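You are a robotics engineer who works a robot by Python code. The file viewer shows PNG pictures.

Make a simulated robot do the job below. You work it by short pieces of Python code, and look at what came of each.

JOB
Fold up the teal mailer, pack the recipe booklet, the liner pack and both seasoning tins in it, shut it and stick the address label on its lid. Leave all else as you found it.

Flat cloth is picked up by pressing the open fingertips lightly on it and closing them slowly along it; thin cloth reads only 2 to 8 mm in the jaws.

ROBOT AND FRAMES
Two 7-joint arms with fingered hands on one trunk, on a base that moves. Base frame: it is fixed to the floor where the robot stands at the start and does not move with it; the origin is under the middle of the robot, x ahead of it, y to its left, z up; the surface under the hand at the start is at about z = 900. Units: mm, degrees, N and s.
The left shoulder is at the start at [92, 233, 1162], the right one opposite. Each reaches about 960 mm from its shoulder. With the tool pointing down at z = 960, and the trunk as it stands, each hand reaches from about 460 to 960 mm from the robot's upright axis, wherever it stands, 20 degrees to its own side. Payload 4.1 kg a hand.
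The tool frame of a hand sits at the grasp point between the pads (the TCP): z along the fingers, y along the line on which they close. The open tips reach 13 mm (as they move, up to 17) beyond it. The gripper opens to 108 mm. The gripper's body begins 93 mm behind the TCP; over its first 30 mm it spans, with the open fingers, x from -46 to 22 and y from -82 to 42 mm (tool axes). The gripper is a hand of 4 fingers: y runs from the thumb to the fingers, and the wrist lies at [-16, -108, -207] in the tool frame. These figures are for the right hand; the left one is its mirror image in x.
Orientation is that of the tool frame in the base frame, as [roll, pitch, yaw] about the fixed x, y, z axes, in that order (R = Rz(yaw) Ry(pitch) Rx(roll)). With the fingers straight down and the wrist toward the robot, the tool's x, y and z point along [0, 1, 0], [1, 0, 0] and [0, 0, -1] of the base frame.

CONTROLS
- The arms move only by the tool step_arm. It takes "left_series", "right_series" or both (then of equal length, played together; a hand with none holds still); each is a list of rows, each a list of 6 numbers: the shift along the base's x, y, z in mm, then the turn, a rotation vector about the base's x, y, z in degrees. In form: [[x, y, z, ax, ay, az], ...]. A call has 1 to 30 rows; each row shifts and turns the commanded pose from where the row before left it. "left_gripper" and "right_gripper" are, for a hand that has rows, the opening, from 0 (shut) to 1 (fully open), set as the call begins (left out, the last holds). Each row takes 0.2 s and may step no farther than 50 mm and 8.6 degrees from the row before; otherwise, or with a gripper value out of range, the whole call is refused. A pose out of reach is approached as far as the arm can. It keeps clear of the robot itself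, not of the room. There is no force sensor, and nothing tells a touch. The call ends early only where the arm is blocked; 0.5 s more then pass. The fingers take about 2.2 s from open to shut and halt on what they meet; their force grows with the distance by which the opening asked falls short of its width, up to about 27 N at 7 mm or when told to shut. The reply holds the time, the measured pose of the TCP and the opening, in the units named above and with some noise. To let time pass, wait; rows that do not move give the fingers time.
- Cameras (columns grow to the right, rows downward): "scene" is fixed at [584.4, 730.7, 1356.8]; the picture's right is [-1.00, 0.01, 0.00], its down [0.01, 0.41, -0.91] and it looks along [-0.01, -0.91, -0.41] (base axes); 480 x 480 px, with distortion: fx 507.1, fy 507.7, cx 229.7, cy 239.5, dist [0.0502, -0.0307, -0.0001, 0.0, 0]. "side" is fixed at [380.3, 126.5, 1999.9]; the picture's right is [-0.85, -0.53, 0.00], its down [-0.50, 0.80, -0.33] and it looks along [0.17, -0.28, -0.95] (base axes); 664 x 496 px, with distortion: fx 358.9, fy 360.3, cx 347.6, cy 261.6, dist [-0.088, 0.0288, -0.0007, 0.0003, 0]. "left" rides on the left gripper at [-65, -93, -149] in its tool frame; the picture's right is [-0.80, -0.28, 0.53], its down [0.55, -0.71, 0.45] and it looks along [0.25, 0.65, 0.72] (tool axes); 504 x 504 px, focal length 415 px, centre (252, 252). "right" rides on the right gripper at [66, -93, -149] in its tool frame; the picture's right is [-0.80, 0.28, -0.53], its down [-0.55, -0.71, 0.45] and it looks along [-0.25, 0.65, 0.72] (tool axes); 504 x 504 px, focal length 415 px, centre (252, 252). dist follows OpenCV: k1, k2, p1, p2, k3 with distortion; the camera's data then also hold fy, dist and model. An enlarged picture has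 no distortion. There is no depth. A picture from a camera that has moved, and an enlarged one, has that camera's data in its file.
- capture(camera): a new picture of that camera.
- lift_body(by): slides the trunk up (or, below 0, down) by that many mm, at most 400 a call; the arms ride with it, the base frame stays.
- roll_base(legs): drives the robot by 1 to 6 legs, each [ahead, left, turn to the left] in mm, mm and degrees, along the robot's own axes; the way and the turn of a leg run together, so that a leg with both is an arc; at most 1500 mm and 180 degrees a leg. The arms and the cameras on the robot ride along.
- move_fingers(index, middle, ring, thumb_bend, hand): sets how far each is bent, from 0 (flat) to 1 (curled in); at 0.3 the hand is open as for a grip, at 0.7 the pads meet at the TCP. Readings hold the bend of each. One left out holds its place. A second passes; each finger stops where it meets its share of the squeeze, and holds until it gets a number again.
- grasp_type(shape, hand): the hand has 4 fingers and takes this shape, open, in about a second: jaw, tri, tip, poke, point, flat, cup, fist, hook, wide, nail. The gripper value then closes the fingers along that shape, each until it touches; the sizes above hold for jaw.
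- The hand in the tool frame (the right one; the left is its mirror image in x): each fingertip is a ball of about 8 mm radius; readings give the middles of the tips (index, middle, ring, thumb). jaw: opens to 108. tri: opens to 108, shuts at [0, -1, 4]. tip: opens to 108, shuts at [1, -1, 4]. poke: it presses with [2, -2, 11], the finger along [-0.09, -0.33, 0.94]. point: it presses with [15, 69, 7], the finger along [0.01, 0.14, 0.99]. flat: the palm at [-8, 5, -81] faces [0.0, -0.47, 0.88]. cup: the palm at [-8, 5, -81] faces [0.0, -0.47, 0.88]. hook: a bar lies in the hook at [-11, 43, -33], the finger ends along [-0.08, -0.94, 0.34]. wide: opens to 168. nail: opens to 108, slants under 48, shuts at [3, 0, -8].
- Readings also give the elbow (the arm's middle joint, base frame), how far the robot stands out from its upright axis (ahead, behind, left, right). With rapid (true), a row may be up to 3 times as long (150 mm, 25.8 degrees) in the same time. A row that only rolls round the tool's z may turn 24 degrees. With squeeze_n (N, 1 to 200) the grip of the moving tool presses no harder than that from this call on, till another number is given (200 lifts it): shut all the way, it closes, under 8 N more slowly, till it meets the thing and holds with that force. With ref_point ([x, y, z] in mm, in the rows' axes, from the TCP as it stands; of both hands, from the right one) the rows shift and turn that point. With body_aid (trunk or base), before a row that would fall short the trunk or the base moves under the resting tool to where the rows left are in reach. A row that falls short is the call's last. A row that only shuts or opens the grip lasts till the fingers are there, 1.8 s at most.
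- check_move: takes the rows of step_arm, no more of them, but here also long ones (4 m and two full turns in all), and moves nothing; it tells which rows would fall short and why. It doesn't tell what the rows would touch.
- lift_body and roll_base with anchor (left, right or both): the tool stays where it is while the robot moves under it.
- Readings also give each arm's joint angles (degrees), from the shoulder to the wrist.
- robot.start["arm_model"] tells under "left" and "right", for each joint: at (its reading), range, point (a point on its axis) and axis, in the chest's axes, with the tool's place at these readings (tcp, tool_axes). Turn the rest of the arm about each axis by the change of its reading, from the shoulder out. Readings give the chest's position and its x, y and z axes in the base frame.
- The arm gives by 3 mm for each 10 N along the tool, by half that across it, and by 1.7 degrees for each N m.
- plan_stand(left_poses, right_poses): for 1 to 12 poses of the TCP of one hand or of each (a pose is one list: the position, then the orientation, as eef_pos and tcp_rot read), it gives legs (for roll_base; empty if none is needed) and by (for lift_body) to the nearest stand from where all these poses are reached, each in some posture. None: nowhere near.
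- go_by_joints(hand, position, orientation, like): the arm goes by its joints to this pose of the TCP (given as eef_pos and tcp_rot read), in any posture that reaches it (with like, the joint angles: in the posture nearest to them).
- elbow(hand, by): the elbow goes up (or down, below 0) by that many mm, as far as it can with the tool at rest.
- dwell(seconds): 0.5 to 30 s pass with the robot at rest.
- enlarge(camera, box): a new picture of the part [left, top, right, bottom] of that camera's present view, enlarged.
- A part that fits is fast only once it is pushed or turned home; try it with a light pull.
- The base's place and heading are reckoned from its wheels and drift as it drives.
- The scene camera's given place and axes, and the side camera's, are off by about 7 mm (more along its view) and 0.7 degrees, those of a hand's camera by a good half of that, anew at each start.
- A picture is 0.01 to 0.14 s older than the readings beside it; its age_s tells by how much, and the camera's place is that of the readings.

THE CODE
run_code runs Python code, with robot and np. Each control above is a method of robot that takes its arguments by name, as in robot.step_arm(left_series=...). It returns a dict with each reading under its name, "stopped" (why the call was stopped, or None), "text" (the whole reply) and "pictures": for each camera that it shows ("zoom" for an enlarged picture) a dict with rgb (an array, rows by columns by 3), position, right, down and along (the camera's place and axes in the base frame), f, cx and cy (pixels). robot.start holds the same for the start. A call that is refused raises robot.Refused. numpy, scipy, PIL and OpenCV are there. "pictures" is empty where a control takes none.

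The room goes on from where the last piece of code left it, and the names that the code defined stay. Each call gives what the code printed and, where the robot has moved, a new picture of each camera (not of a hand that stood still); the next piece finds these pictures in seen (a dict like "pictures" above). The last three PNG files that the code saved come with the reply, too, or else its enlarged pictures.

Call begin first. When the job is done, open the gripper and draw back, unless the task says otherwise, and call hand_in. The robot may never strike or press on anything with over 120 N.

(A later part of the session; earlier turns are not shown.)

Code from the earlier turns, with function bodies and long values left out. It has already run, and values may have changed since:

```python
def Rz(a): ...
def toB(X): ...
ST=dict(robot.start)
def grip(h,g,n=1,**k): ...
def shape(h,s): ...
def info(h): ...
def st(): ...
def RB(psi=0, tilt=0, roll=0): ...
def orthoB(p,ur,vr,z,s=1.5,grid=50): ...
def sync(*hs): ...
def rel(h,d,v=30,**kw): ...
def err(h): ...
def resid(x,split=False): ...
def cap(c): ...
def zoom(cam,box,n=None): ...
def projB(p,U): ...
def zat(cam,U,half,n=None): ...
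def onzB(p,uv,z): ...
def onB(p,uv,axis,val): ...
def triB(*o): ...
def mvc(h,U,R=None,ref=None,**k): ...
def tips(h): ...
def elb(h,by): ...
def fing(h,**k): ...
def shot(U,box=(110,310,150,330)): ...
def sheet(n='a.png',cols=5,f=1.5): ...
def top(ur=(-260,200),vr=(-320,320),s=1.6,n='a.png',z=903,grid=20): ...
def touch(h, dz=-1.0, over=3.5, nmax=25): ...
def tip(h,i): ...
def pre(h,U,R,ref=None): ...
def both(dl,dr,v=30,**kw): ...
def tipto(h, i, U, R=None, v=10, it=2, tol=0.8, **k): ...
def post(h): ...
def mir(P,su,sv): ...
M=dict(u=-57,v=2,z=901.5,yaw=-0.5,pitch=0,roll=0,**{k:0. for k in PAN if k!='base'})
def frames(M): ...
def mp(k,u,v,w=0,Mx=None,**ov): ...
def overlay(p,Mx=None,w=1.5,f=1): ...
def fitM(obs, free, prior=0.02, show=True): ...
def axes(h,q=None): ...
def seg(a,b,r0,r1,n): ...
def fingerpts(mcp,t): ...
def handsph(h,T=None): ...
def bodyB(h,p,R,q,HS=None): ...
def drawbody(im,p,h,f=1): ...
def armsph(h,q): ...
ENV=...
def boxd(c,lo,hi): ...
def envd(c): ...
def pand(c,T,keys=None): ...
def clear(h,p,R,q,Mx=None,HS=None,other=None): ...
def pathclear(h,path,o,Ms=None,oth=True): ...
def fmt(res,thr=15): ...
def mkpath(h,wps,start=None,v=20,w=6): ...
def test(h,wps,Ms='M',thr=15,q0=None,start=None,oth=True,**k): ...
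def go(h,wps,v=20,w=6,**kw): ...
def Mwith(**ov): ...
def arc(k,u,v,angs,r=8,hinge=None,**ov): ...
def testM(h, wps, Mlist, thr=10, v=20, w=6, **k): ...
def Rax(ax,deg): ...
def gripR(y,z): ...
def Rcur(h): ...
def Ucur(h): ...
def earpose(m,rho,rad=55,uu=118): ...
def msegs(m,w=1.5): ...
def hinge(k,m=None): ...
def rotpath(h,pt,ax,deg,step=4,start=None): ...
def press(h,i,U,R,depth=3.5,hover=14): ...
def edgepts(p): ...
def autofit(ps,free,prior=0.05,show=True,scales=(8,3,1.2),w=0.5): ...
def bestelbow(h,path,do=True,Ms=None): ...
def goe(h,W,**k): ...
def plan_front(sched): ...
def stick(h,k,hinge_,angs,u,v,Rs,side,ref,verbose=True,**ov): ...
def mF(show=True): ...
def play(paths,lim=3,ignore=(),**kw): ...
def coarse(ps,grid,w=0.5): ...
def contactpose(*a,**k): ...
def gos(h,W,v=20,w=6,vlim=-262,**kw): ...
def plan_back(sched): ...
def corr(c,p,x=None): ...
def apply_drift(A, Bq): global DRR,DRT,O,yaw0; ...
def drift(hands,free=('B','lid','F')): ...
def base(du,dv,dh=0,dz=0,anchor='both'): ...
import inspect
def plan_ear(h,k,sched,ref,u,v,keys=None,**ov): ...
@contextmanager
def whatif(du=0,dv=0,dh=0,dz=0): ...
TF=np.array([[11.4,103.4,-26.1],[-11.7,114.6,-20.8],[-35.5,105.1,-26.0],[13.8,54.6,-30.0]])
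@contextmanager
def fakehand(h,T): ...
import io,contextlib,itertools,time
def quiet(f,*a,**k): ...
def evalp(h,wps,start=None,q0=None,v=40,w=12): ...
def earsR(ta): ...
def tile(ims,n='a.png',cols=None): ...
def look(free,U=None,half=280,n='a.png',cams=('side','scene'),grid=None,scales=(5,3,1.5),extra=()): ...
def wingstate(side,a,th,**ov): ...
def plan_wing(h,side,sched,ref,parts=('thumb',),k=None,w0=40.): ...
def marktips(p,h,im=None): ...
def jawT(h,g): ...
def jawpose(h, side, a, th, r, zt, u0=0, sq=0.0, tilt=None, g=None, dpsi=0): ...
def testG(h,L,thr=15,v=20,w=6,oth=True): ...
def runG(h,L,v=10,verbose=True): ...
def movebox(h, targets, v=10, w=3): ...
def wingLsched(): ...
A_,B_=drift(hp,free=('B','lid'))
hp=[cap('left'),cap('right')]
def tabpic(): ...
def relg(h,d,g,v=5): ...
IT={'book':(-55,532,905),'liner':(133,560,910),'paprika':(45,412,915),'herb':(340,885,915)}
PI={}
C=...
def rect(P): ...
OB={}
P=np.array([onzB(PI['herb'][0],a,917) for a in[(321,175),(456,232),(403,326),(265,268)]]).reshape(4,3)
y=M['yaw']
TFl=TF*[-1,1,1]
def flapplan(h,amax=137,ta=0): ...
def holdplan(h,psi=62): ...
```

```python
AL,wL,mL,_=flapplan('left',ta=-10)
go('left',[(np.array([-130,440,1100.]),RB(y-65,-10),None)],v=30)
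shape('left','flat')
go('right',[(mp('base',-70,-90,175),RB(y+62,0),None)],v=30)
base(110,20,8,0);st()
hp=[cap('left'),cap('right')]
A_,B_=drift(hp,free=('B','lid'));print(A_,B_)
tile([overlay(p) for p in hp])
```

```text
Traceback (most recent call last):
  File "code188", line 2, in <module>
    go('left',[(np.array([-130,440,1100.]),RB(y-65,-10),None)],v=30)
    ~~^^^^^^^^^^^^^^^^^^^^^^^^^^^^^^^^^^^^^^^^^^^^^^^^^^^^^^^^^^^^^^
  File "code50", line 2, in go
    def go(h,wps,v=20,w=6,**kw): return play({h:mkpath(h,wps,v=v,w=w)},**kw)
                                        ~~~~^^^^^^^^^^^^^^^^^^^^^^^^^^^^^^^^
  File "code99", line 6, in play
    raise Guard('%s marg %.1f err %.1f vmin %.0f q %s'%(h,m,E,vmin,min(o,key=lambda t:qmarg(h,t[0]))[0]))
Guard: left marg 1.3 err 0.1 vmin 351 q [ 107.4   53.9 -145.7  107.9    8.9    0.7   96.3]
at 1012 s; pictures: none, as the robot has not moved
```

```python
elb('left',-120);st()
go('left',[(np.array([-130,440,1100.]),RB(y-65,-10),None)],v=30)
shape('left','flat')
go('right',[(mp('base',-70,-90,175),RB(y+62,0),None)],v=30)
base(110,20,8,0);st()
hp=[cap('left'),cap('right')]
A_,B_=drift(hp,free=('B','lid'));print(A_,B_)
tile([overlay(p) for p in hp])
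```

```text
left B [-150.   270.3 1059.4] [-179.6, -0.2, 39.1] q [77.4, 47.1, -102.1, 118.7, 28.1, -54.0, 88.9] elbB [-280.6  654.3 1394.3]
right B [-189.3  -67.4 1086.8] [179.9, -0.2, 124.6] q [21.1, 47.4, -11.1, 115.5, 71.9, -82.3, -21.1] elbB [-551.7 -252.6 1175.9]
t 1013.3 stopped None robot [-181.7, 162.0, -24.6] chest [-179.5, 158.0, 1407.9] out [665.0, 289.0, 493.0, 592.0]
robot [-629.5  290.6    0. ] 3.728886664072295 1407.2
left B [-125.7  434.9 1103.3] [-170.0, 0.2, 7.4] q [96.3, 59.2, -117.9, 129.7, 56.7, -28.1, 39.8] elbB [-268.2  766.1 1517. ]
right B [-113.    79.2 1075.5] [-180.0, 0.0, 134.2] q [13.3, 46.1, -13.8, 130.6, 65.5, -82.0, -12.7] elbB [-412.5 -202.3 1156.3]
t 1021.8 stopped None robot [-71.3, 140.9, -16.8] chest [-68.1, 137.5, 1407.2] out [598.0, 289.0, 533.0, 589.0]
{'u': -50.0, 'v': 174.5, 'yaw': 2.8, 'B': 89.5, 'lid': 0.9} med 0.66 inl 0.89 n 766
{'u': -51.5, 'v': 173.9, 'yaw': 2.2} med 0.92 inl 0.62 n 554
[-49.97625947306012, 174.50976332820076, 2.753435048399156] [-51.45555111922089, 173.8689600071111, 2.2027900914607073]
at 1022 s; pictures: scene, right, left, side, a.png
```

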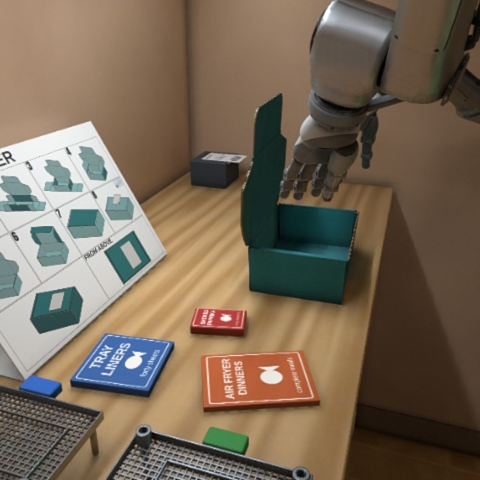

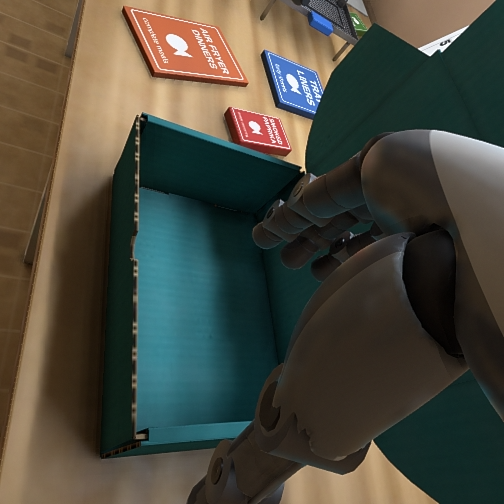

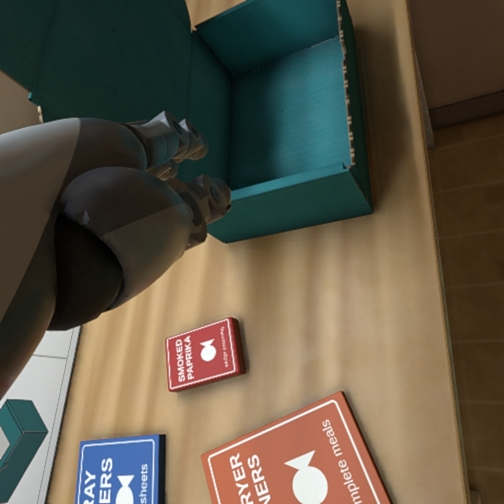

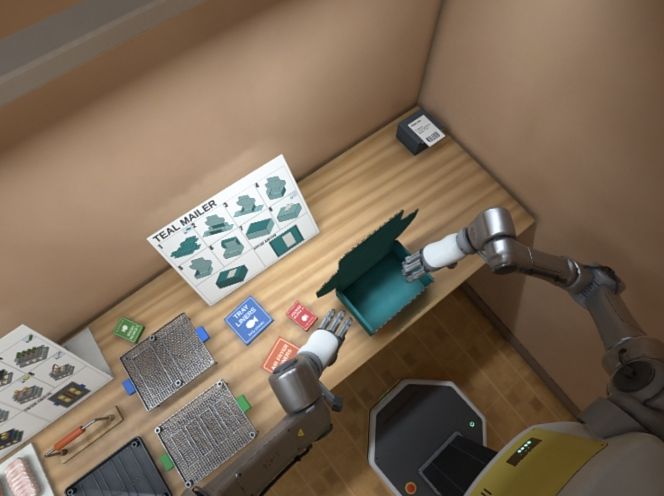

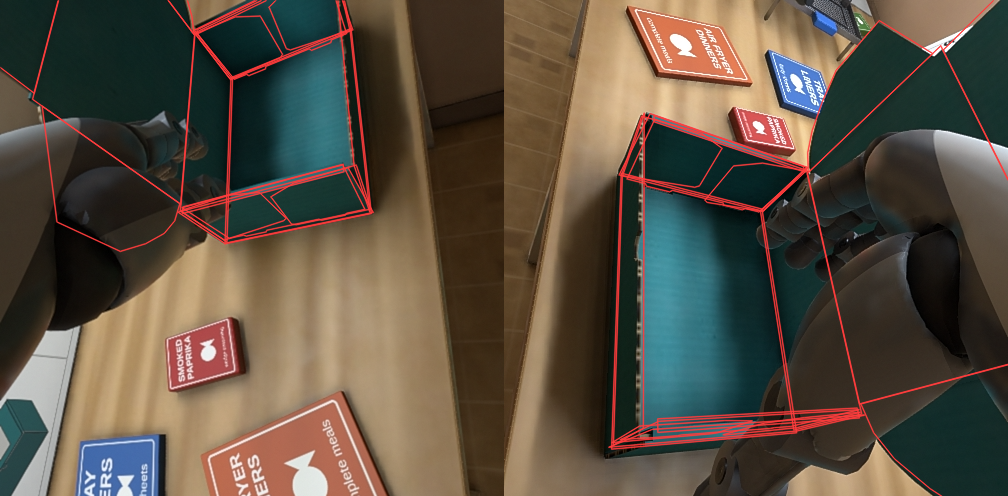

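```python
apply_drift(A_,B_);sync();y=M['yaw']
def dohold(h,psi=62,depth=10):
    H=holdplan(h,psi);test(h,H[1:],thr=15)
    go(h,H[1:],v=22);sync(h);zt=tips(h)[:,2].min();rel(h,[0,0,-(zt-911)-depth],v=6);print(np.round(tips(h)[:,2],1),err(h))
dohold('right')
AL,wL,mL,_=flapplan('left',ta=-10)
b=bestelbow('left',mkpath('left',AL+wL))
path,o=testM('left',AL+wL,[Mwith()]*3+mL,thr=20)
for i,(q,e,b) in enumerate(o):
    if i%4==0: print(i,np.round(q),round(e,1),np.round(b[3]),np.round(b[5]))
```

```text
right marg 16 err 0.0 vmin -192 elbclr 117 q [ 15.   33.  -26.7 107.4  52.9 -67.3 -24.8] elb [-397.2 -128.9 1099.1]
   n 10 thumb-R3:10@9 thumb-R2:10@6 thumb-base:13@9 thumb-FR:14@6 mid-base:15@9
[912.2 910.9 915.9 910.2] (array([2. , 0.3, 8.3]), array([ 0.2, -0.8, -0.2]))
left elbow by -50 marg 14 env 40
left marg 14 err 0.1 vmin 386 elbclr 420 q [  88.4   43.2 -108.7  117.5   54.   -35.6   49.5] elb [-212.   692.7 1454. ]
   n 34 idx-DL:-2@19 mid-DL:0@23 ring-DL:2@33
0 [  83.   63. -103.  129.   63.  -37.   27.] 0.0 [-290.  800. 1464.] [-151.  523. 1317.]
4 [  85.   66. -109.  126.   74.  -30.    6.] 0.1 [-306.  812. 1476.] [-137.  575. 1293.]
8 [  87.   58. -104.  107.  108.  -36.  -36.] 0.0 [-267.  774. 1473.] [ -47.  584. 1290.]
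12 [ 83.  49. -94.  85. 120. -51. -58.] 0.0 [-233.  732. 1436.] [  35.  578. 1289.]
16 [ 83.  41. -92.  73. 121. -55. -61.] 0.1 [-208.  686. 1420.] [  77.  545. 1289.]
20 [ 84.  46. -96.  86. 118. -48. -54.] 0.0 [-221.  711. 1439.] [  34.  538. 1289.]
24 [  88.   48. -101.  100.  112.  -40.  -41.] 0.0 [-227.  719. 1461.] [ -15.  511. 1289.]
28 [  95.   45. -114.  111.   92.  -24.   -5.] 0.1 [-219.  694. 1498.] [ -65.  468. 1289.]
32 [  90.   44. -111.  117.   57.  -32.   43.] 0.0 [-214.  695. 1465.] [-111.  419. 1289.]
at 1027 s; pictures: scene, right, side
```

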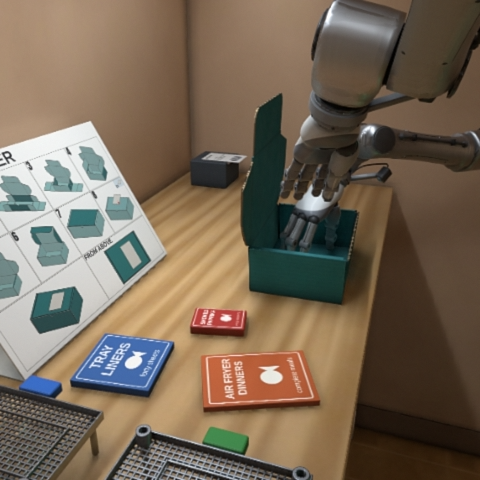

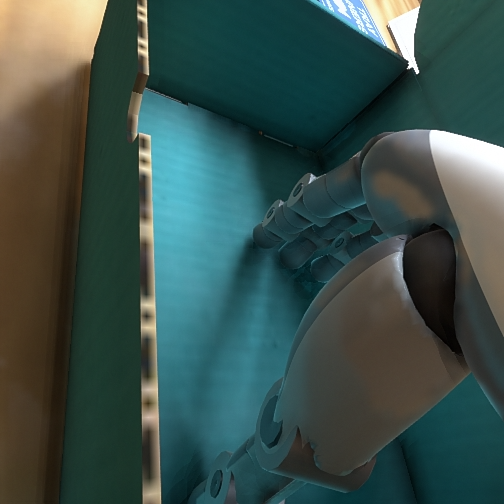

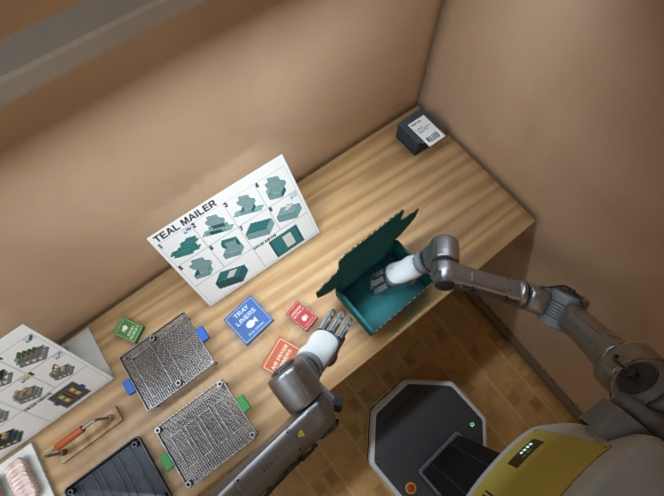

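```python
go('left',AL+wL[:1],v=22);print(err('left'))
go('left',wL[1:5],v=9);print(err('left'))
M['DL']=65
ps=look(['u','v','yaw','B','lid','DL'],grid={'DL':[-20,-10,0,10],'lid':[0,5,10,15]},extra=('left','right'),half=230)
```

```text
(array([0.6, 0.1, 1.5]), array([ 0. ,  0.1, -0.1]))
(array([1.8, 0.7, 2.5]), array([-0.2, -0.1,  0. ]))
{'u': -50.0, 'v': 175.9, 'yaw': 3.0, 'B': 90.0, 'lid': 10.7, 'DL': 50.4} med 0.66 inl 0.70 n 865
at 1036 s; pictures: scene, left, side, a.png
```

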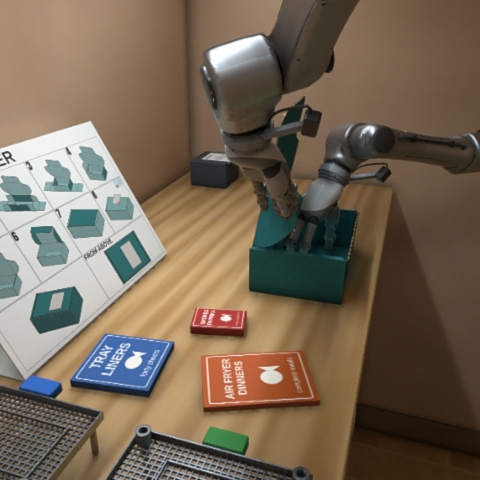

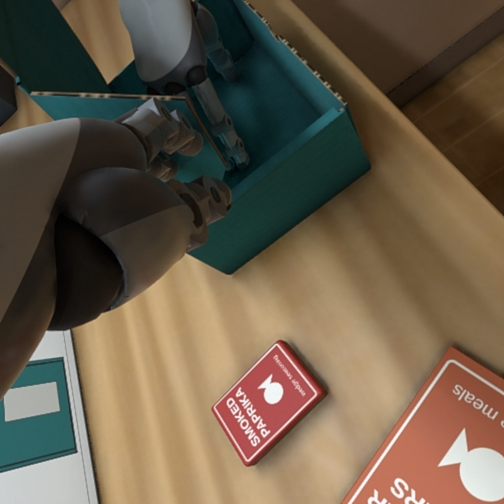

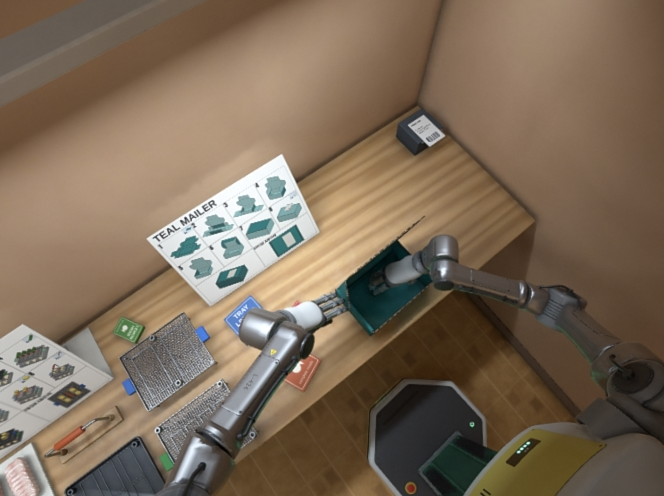

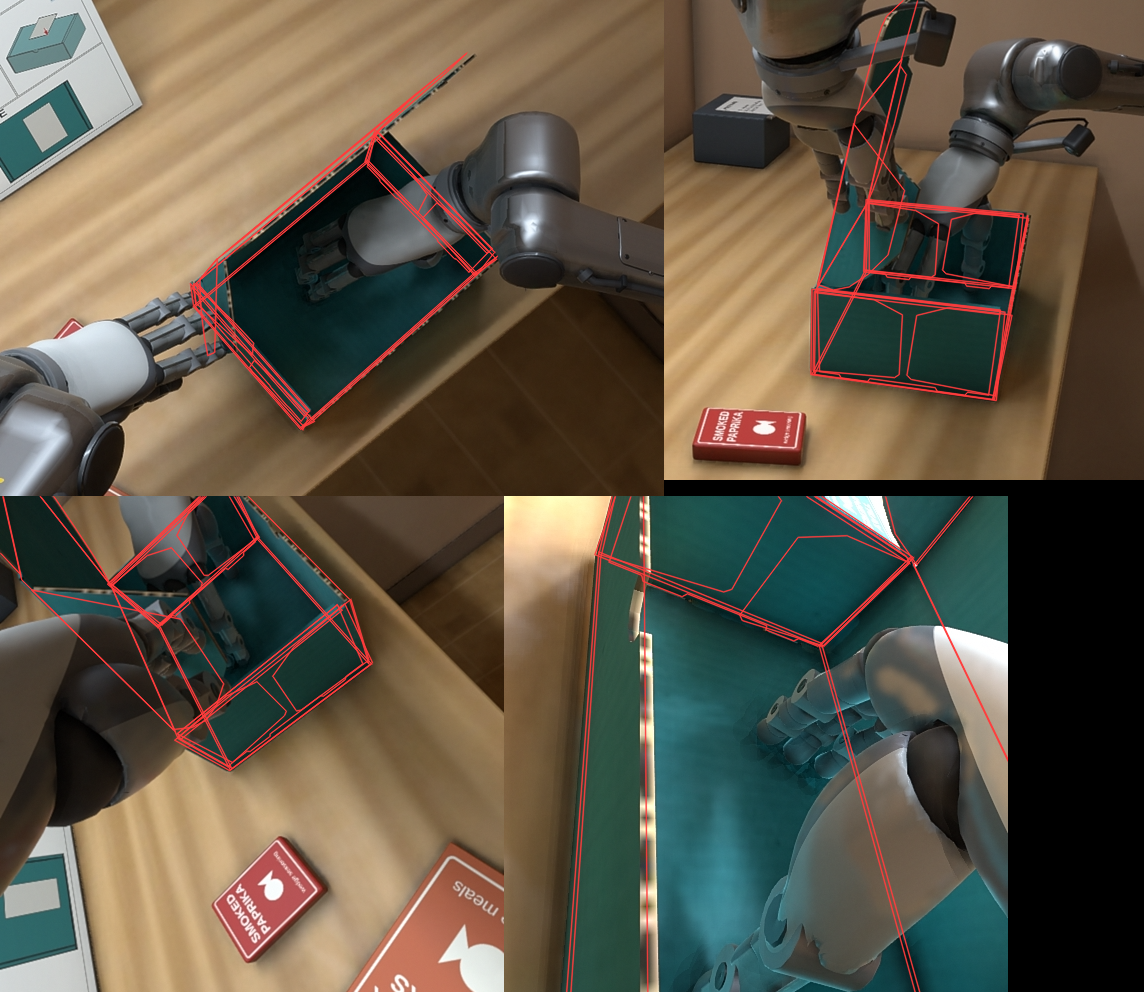

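```python
go('left',wL[5:],v=8);print(err('left'));info('left')
M['DL']=130;M['lid']=-3
ps=look(['B','lid','DL'],grid={'DL':[-20,-10,0,10],'lid':[-10,-5,0,5,10],'B':[-6,-3,0]},extra=('left',),half=230,n='b.png')
go('left',[wL[7],wL[6],wL[5]],v=12);rel('left',Rz(y)@[0,35,0],v=15)
M['DL']=92;M['lid']=0
ps=look(['u','v','yaw','B','lid','DL'],grid={'DL':[-15,-10,-5,0,5,10],'lid':[-5,0,5],'B':[-3,0,3]},extra=('left',),half=230)
```

```text
(array([2.1, 1.1, 1.2]), array([-0.1,  0.1,  0.1]))
left [449.8, -1.5, 1067.3] [-170.0, 0.1, 11.8] w 103.5 flat [0.01, 0.0, 0.0, 0.3] [[-12.8, 103.1, -25.9], [10.9, 114.8, -21.8], [34.8, 104.8, -26.1], [-14.2, 54.0, -30.2]]
{'B': 88.4, 'lid': 0.6, 'DL': 124.3} med 0.76 inl 0.76 n 914
{'u': -51.0, 'v': 175.5, 'yaw': 2.1, 'B': 89.5, 'lid': 1.6, 'DL': 114.1} med 0.63 inl 0.70 n 979
at 1048 s; pictures: scene, left, side, b.png, a.png
```

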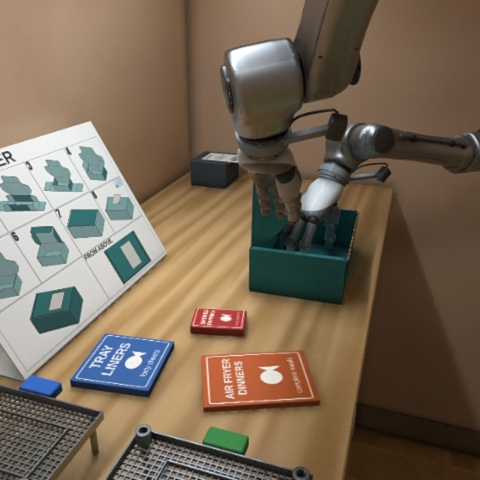

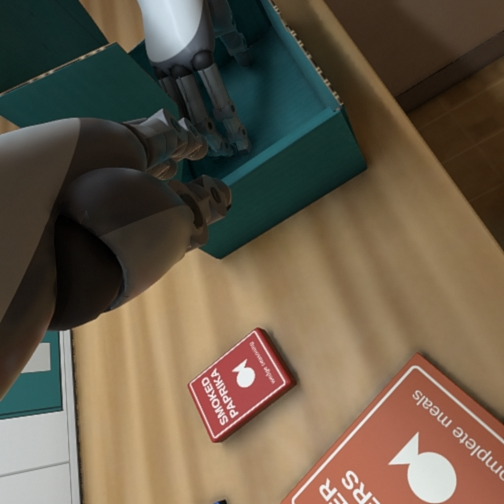

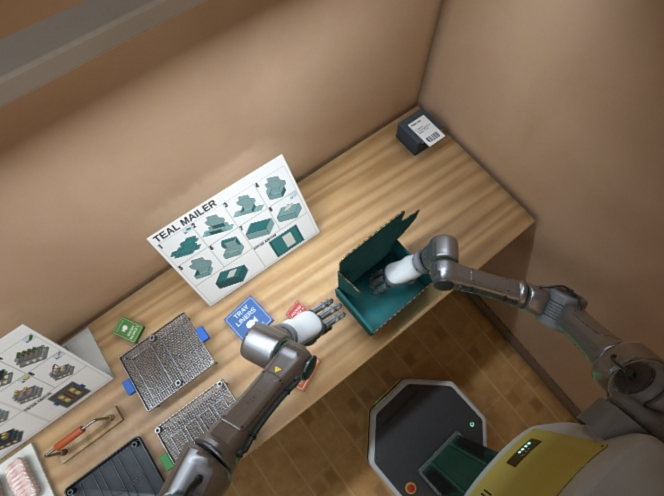

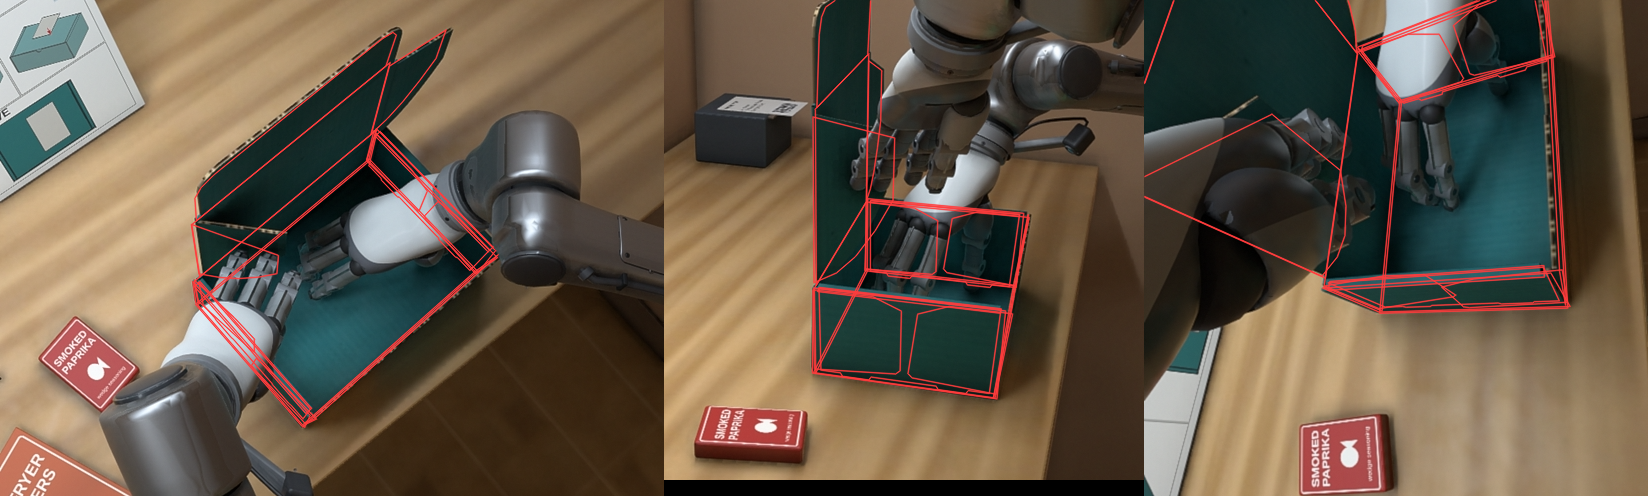

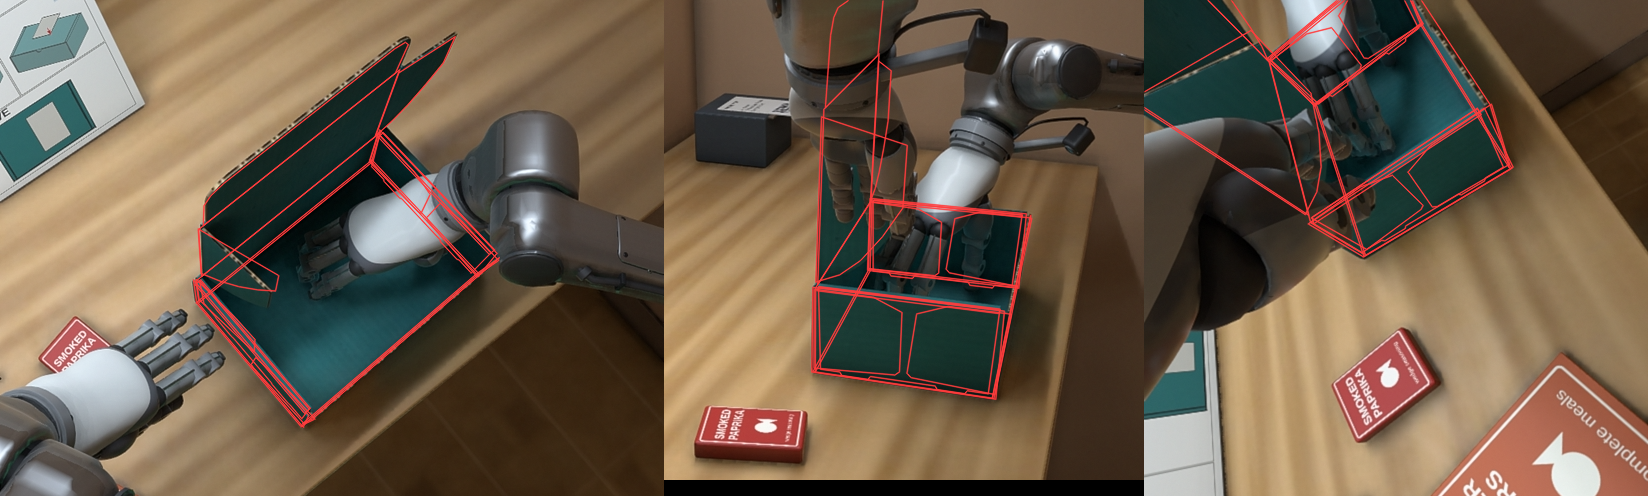

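```python
def ang1(k,pt,obs,rng):
    r=[(sum(np.linalg.norm(projB(p,mp(k,*pt,**{k:a}))[0]-uv)**2 for p,uv in obs)**.5,a) for a in rng];return min(r)
print(ang1('DL',(289,183.6),[(ps[0],(270,291))],np.arange(70,130,.5)),ang1('DL',(289,183.6),[(ps[2],(110,44))],np.arange(70,130,.5)))
M['DL']=100
pz=zat('side',mp('base',40,100,150),90);pr=cap('right')
tile([overlay(pz),overlay(pr)])
```

```text
(np.float64(1.0542472397199418), np.float64(103.5)) (np.float64(8.579688769353375), np.float64(102.5))
at 1051 s; pictures: a.png
```

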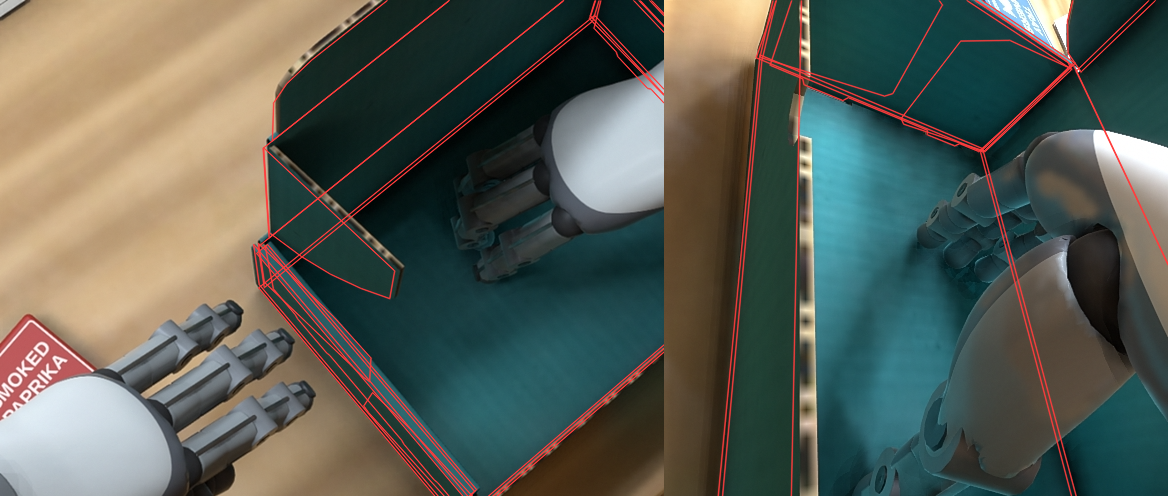

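```python
M['DL']=101.5;M.update(u=-50.3,v=175,yaw=2.6);y=M['yaw']
rel('right',[0,0,22],v=8);sync('right');rel('right',[0,0,110],v=25)
gos('right',[(mp('base',-45,-215,190),RB(y+72,-10),None)],v=25,vlim=-285)
shape('right','flat');shape('left','jaw');grip('left',1.0)
H=holdplan('left',55);H=[(mp('base',-70,200,190),RB(y-60,0),None)]+H
bestelbow('left',mkpath('left',H))
path,o=test('left',H,thr=25)
st()
```

```text
left elbow by 0 marg 15 env 40
left marg 15 err 0.1 vmin 283 elbclr 258 q [ 63.6  22.8 -98.9  91.9  25.6 -35.5  59.3] elb [-219.9  610.1 1257.8]
   n 23 ring-DL:5@9 palm-DL:7@20 thumb-base:12@22 thumb-L3:14@22 thumb-L2:14@19 idx-base:14@22 mid-base:15@22 thumb-table:15@22 idx-table:17@22 mid-table:18@22 ring-base:19@22 thumb-FL:20@22 thumb-L1:21@22 ring-table:22@22 ring-lid:23@17 mid-DL:24@9 ring-B:24@22
left B [ -59.8  443.3 1064.9] [-170.0, 0.1, -14.5] q [94.0, 50.8, -112.4, 110.1, 104.1, -27.4, -23.8] elbB [-232.3  725.5 1500.6]
right B [ -84.2  -43.4 1091.5] [-169.9, 0.0, 143.3] q [16.9, 57.7, -9.5, 118.4, 80.6, -88.2, -31.4] elbB [-399.3 -251.8 1222.3]
t 1061.2 stopped None robot [-71.4, 140.9, -16.8] chest [-66.6, 136.3, 1411.8] out [642.0, 289.0, 487.0, 640.0]
at 1061 s; pictures: scene, right, left, side
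```

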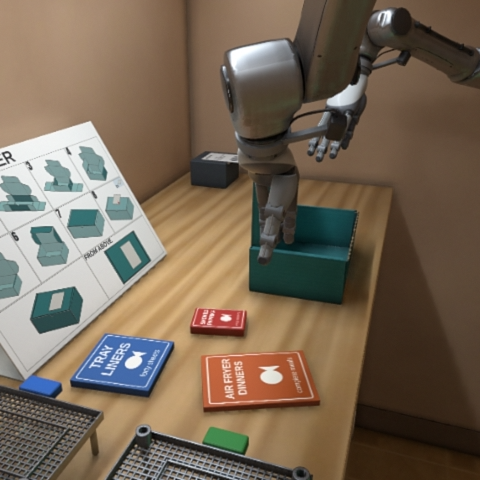

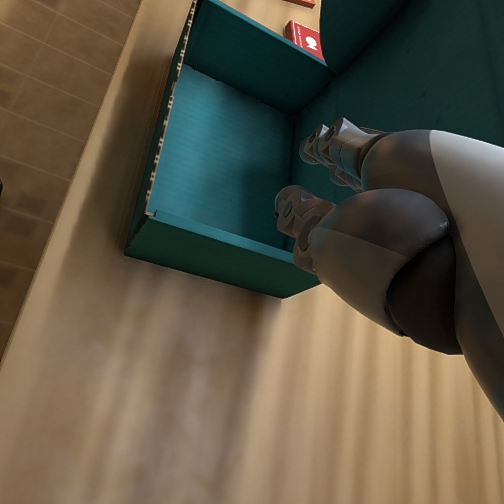

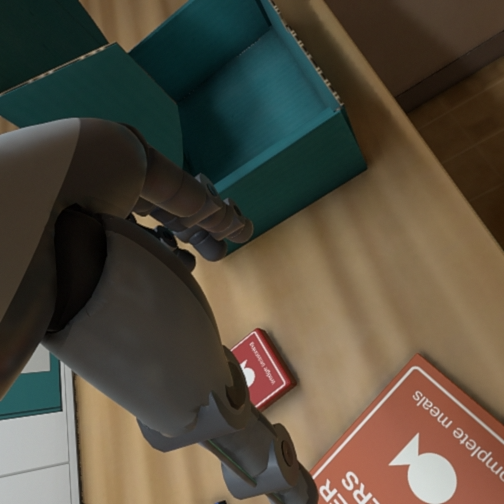

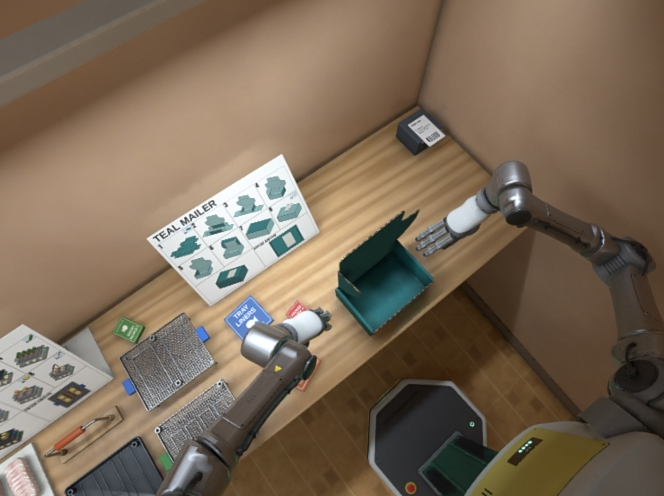

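```python
R=RB(y-55,1.7)
H=[(mp('base',-95,200,170),RB(y-60,0),None),(mp('base',-85,50,150),R,None),(mp('base',-18,22,120),R,None),(mp('base',-18,22,26),R,None)]
path,o=test('left',H,thr=25)
go('left',H,v=25);sync('left');zt=tips('left')[:,2].min();rel('left',[0,0,-(zt-911)-10],v=6);print(np.round(tips('left')[:,2],1),err('left'))
AR,wR,mR,_=flapplan('right',amax=131,ta=-10)
path,o=testM('right',AR[1:]+wR,[Mwith()]*2+mR,thr=20)
```

```text
left marg 12 err 0.1 vmin 269 elbclr 251 q [ 62.8  21.2 -97.9  91.6  25.5 -37.1  58.8] elb [-221.3  601.  1250.7]
   n 23 thumb-base:12@22 idx-base:14@22 mid-base:15@22 palm-DL:15@21 thumb-table:15@22 idx-table:17@22 mid-table:18@22 ring-base:19@22 ring-table:22@22
[910.2 910.2 914.6 909.7] (array([ 1.9, -1.3,  7.3]), array([-0.3, -0.6, -0.1]))
right marg 17 err 0.0 vmin -248 elbclr 191 q [ 16.9  51.4 -14.6 120.5  67.9 -85.7 -16.8] elb [-391.1 -225.1 1190.5]
   n 31 idx-DR:-2@16 mid-DR:0@28 ring-DR:3@28
at 1067 s; pictures: scene, left, side
```

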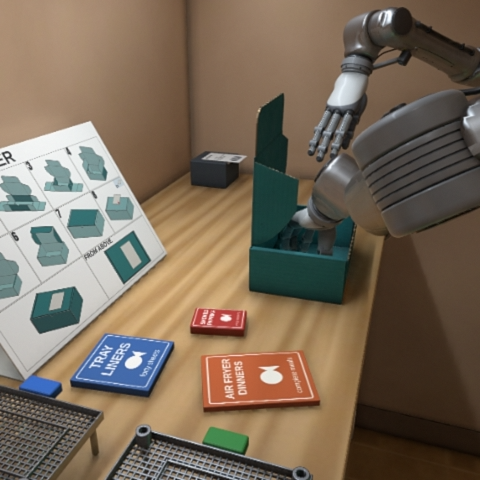

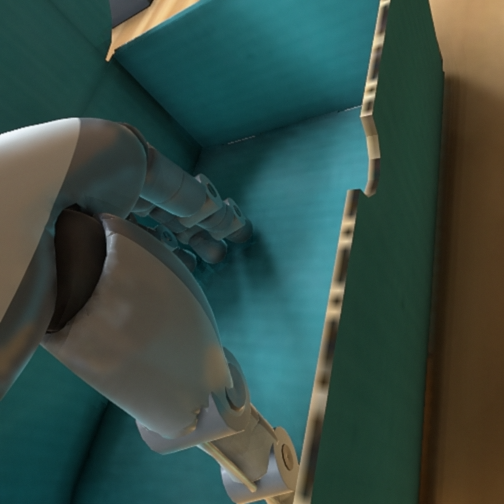

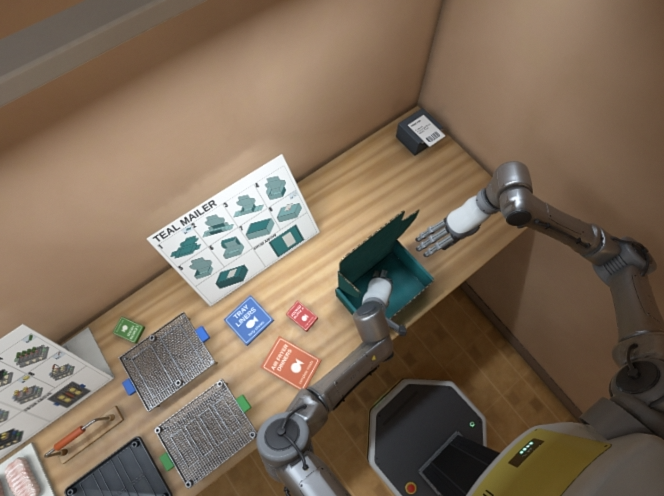

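```python
gos('right',AR[1:]+wR[:1],v=22,vlim=-285);print(err('right'))
go('right',wR[1:5],v=9);print(err('right'))
M['DR']=66;M['lid']=10
ps=look([],half=230,n='b.png',extra=('right',))
go('right',wR[5:],v=8);print(err('right'))
go('right',[wR[7],wR[6],wR[5]],v=12);rel('right',Rz(y)@[0,-35,0],v=15)
M['DR']=95;M['lid']=1.5
ps=look(['u','v','yaw','B','lid'],extra=('right',),half=230)
```

```text
(array([ 0.3,  0.3, -1.6]), array([-0.1, -0.1, -0.5]))
(array([-3.7, -1.6,  0.8]), array([ 0. , -0.3, -0.3]))
(array([-0.5,  1.6,  2.2]), array([ 0.2, -0.3, -0.2]))
{'u': -49.7, 'v': 170.8, 'yaw': 2.0, 'B': 90.3, 'lid': 2.7} med 1.07 inl 0.65 n 963
at 1081 s; pictures: scene, right, side, b.png, a.png
```

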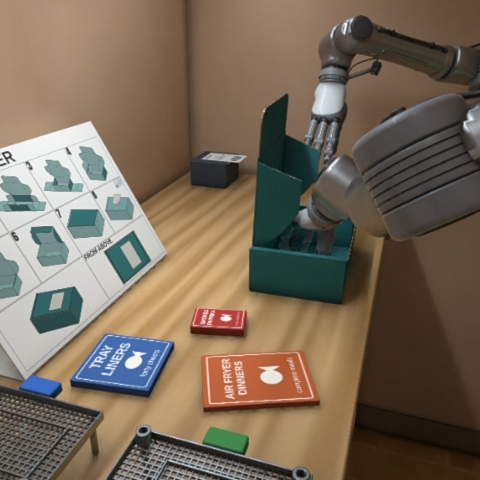

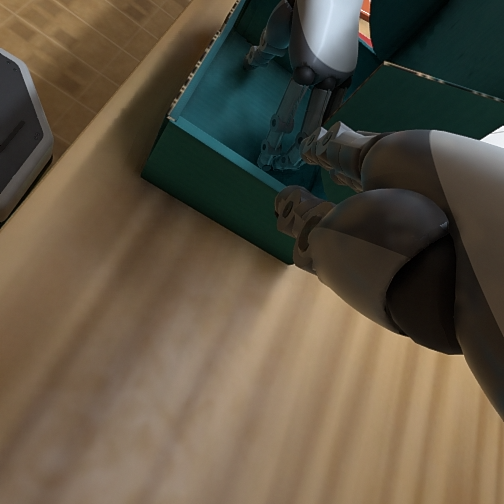

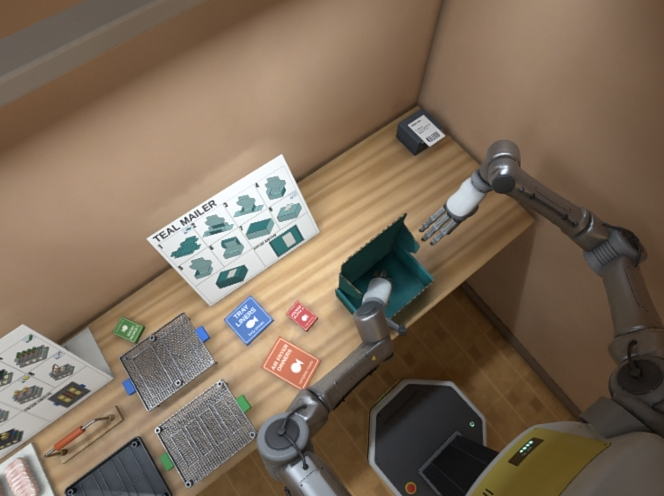

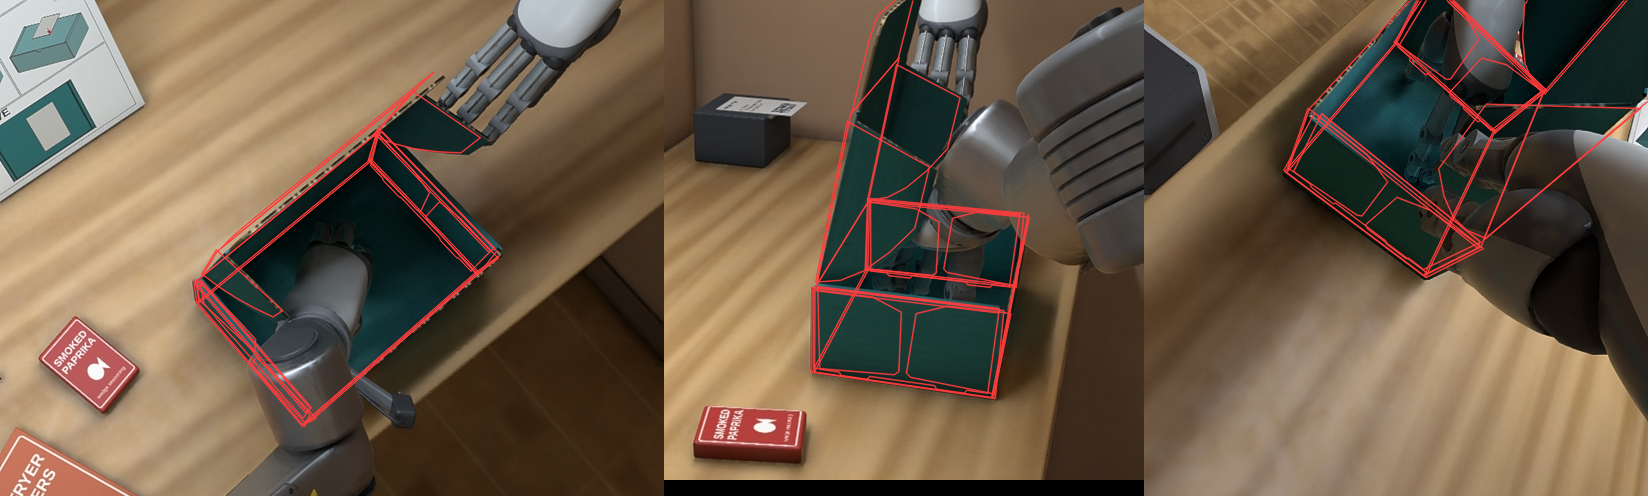

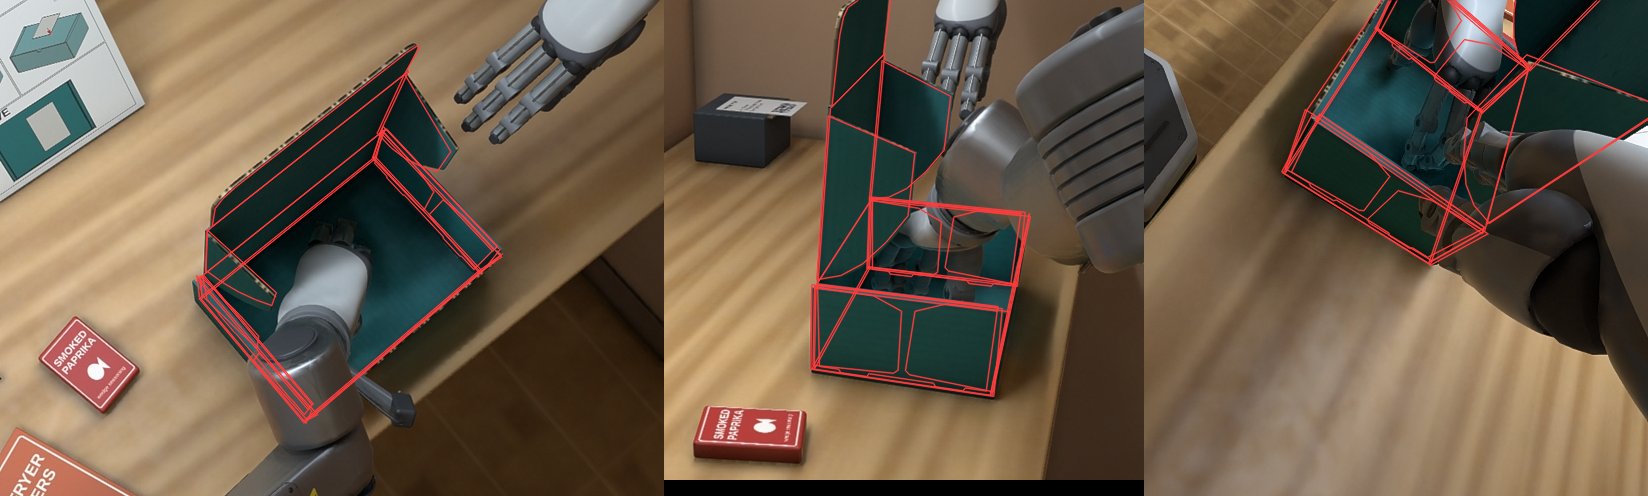

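```python
M.update(u=-50,v=173.5,yaw=2.3);y=M['yaw']
AR,wR,mR,_=flapplan('right',amax=138,ta=-10)
go('right',wR[5:],v=9);print(err('right'))
go('right',[wR[7],wR[6],wR[5]],v=12);rel('right',Rz(y)@[0,-35,0],v=15)
M['DR']=98
pz=zat('side',mp('base',40,-100,150),90);pr=cap('right')
tile([overlay(pz),overlay(pr)])
```

```text
(array([-0.3,  0.7,  0.3]), array([ 0.2, -0. , -0.4]))
at 1087 s; pictures: scene, right, side, a.png
```

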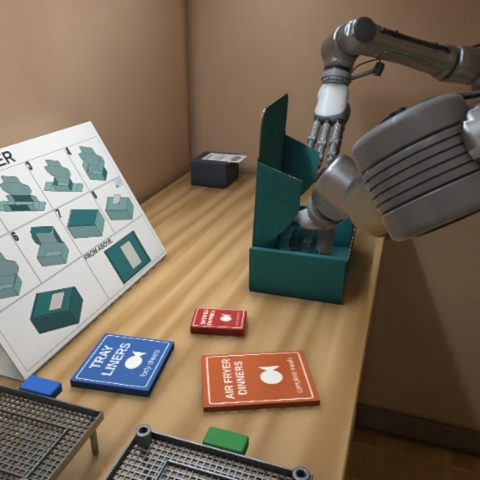

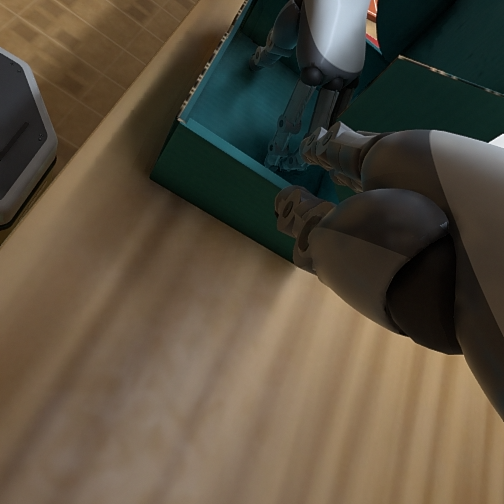

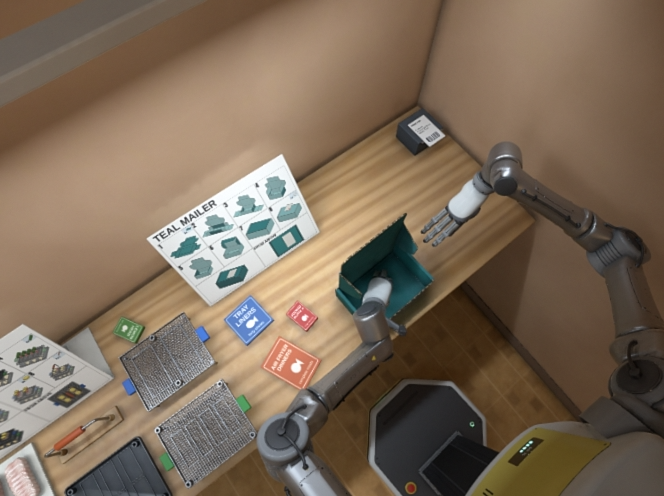

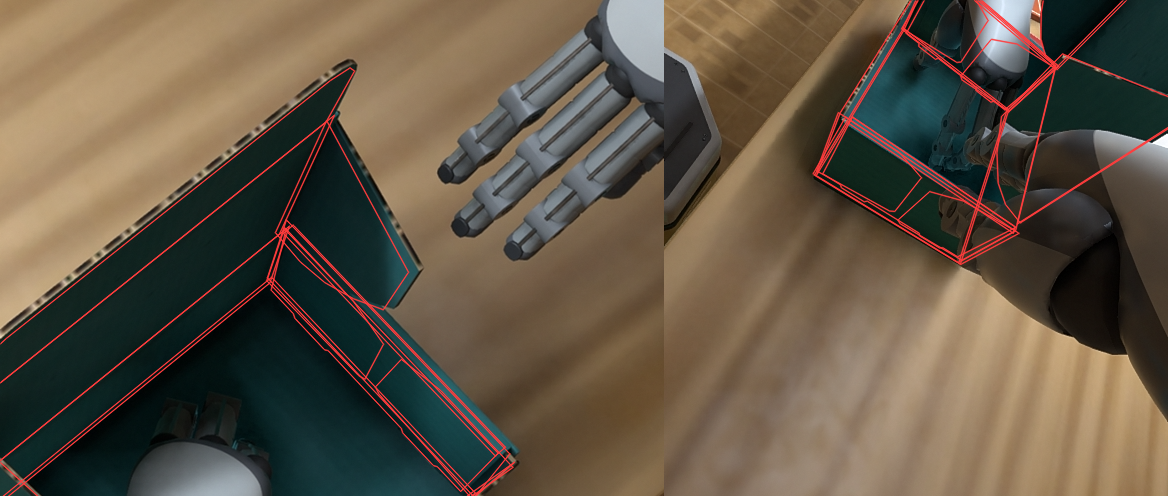

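```python
M['DR']=96.5
gos('right',[(np.array([-150,-120,1120.]),RB(55,-10),None)],v=30,vlim=-285)
rel('left',[0,0,22],v=8);sync('left');go('left',[H[2],H[1]],v=25)
ob=OB['book'];ps_=ob['yaw']-90
W=[(np.array([-140,400,1060.]),RB(-60,0),None),(np.r_[ob['c'][:2],1000],RB(ps_,0),None)]
goe('left',W,v=30);st()
shape('left','wide');info('left')
for g in(0.85,0.76,0.7,0.64,0.6):
    grip('left',g,n=4);print(g,ST['left_grip_width'],np.round(ST['left_fingertips'],1).tolist())
grip('left',0.76,n=4)
```

```text
elbow -277.73310102348074 [-425.4 -259.5 1214.6]
left elbow by 122 marg 20 env 40
left B [ -58.8  529.3 1002.2] [179.5, 0.0, 2.9] q [82.6, 59.5, -127.4, 99.1, 8.4, 9.6, 66.5] elbB [-277.7  792.2 1447. ]
right B [-148.8 -121.6 1122.6] [-169.7, -0.1, 123.9] q [-0.4, 58.8, 11.7, 127.1, 79.3, -91.3, -19.5] elbB [-489.4 -279.4 1221.1]
t 1097.5 stopped None robot [-71.4, 140.9, -16.8] chest [-65.8, 138.0, 1411.1] out [648.0, 289.0, 563.0, 654.0]
left [548.1, 159.9, 1001.9] [179.6, -0.1, 3.0] w 163.9 wide [0.13, 0.15, 0.11, 0.0] [[-10.0, 90.9, -18.3], [9.3, 90.3, -18.1], [28.4, 90.4, -22.3], [10.0, -89.0, -15.7]]
0.85 142.2 [[-8.3, 78.7, -8.4], [9.5, 79.3, -7.2], [26.7, 80.3, -10.9], [10.3, -78.3, -5.9]]
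0.76 127.3 [[-7.7, 70.8, -1.5], [9.7, 72.1, -1.5], [26.5, 71.8, -5.4], [8.5, -70.2, -2.4]]
0.7 119.2 [[-7.4, 63.8, 1.2], [9.2, 65.8, 1.6], [27.0, 67.0, -1.8], [8.4, -63.7, 0.1]]
0.64 108.0 [[-7.8, 58.6, 4.2], [10.1, 60.6, 3.1], [26.7, 61.7, 0.1], [6.9, -60.1, 1.7]]
0.6 100.4 [[-8.0, 57.7, 3.9], [9.9, 58.5, 3.8], [27.6, 58.8, 0.5], [7.8, -57.8, 3.4]]
at 1112 s; pictures: scene, right, left, side
```

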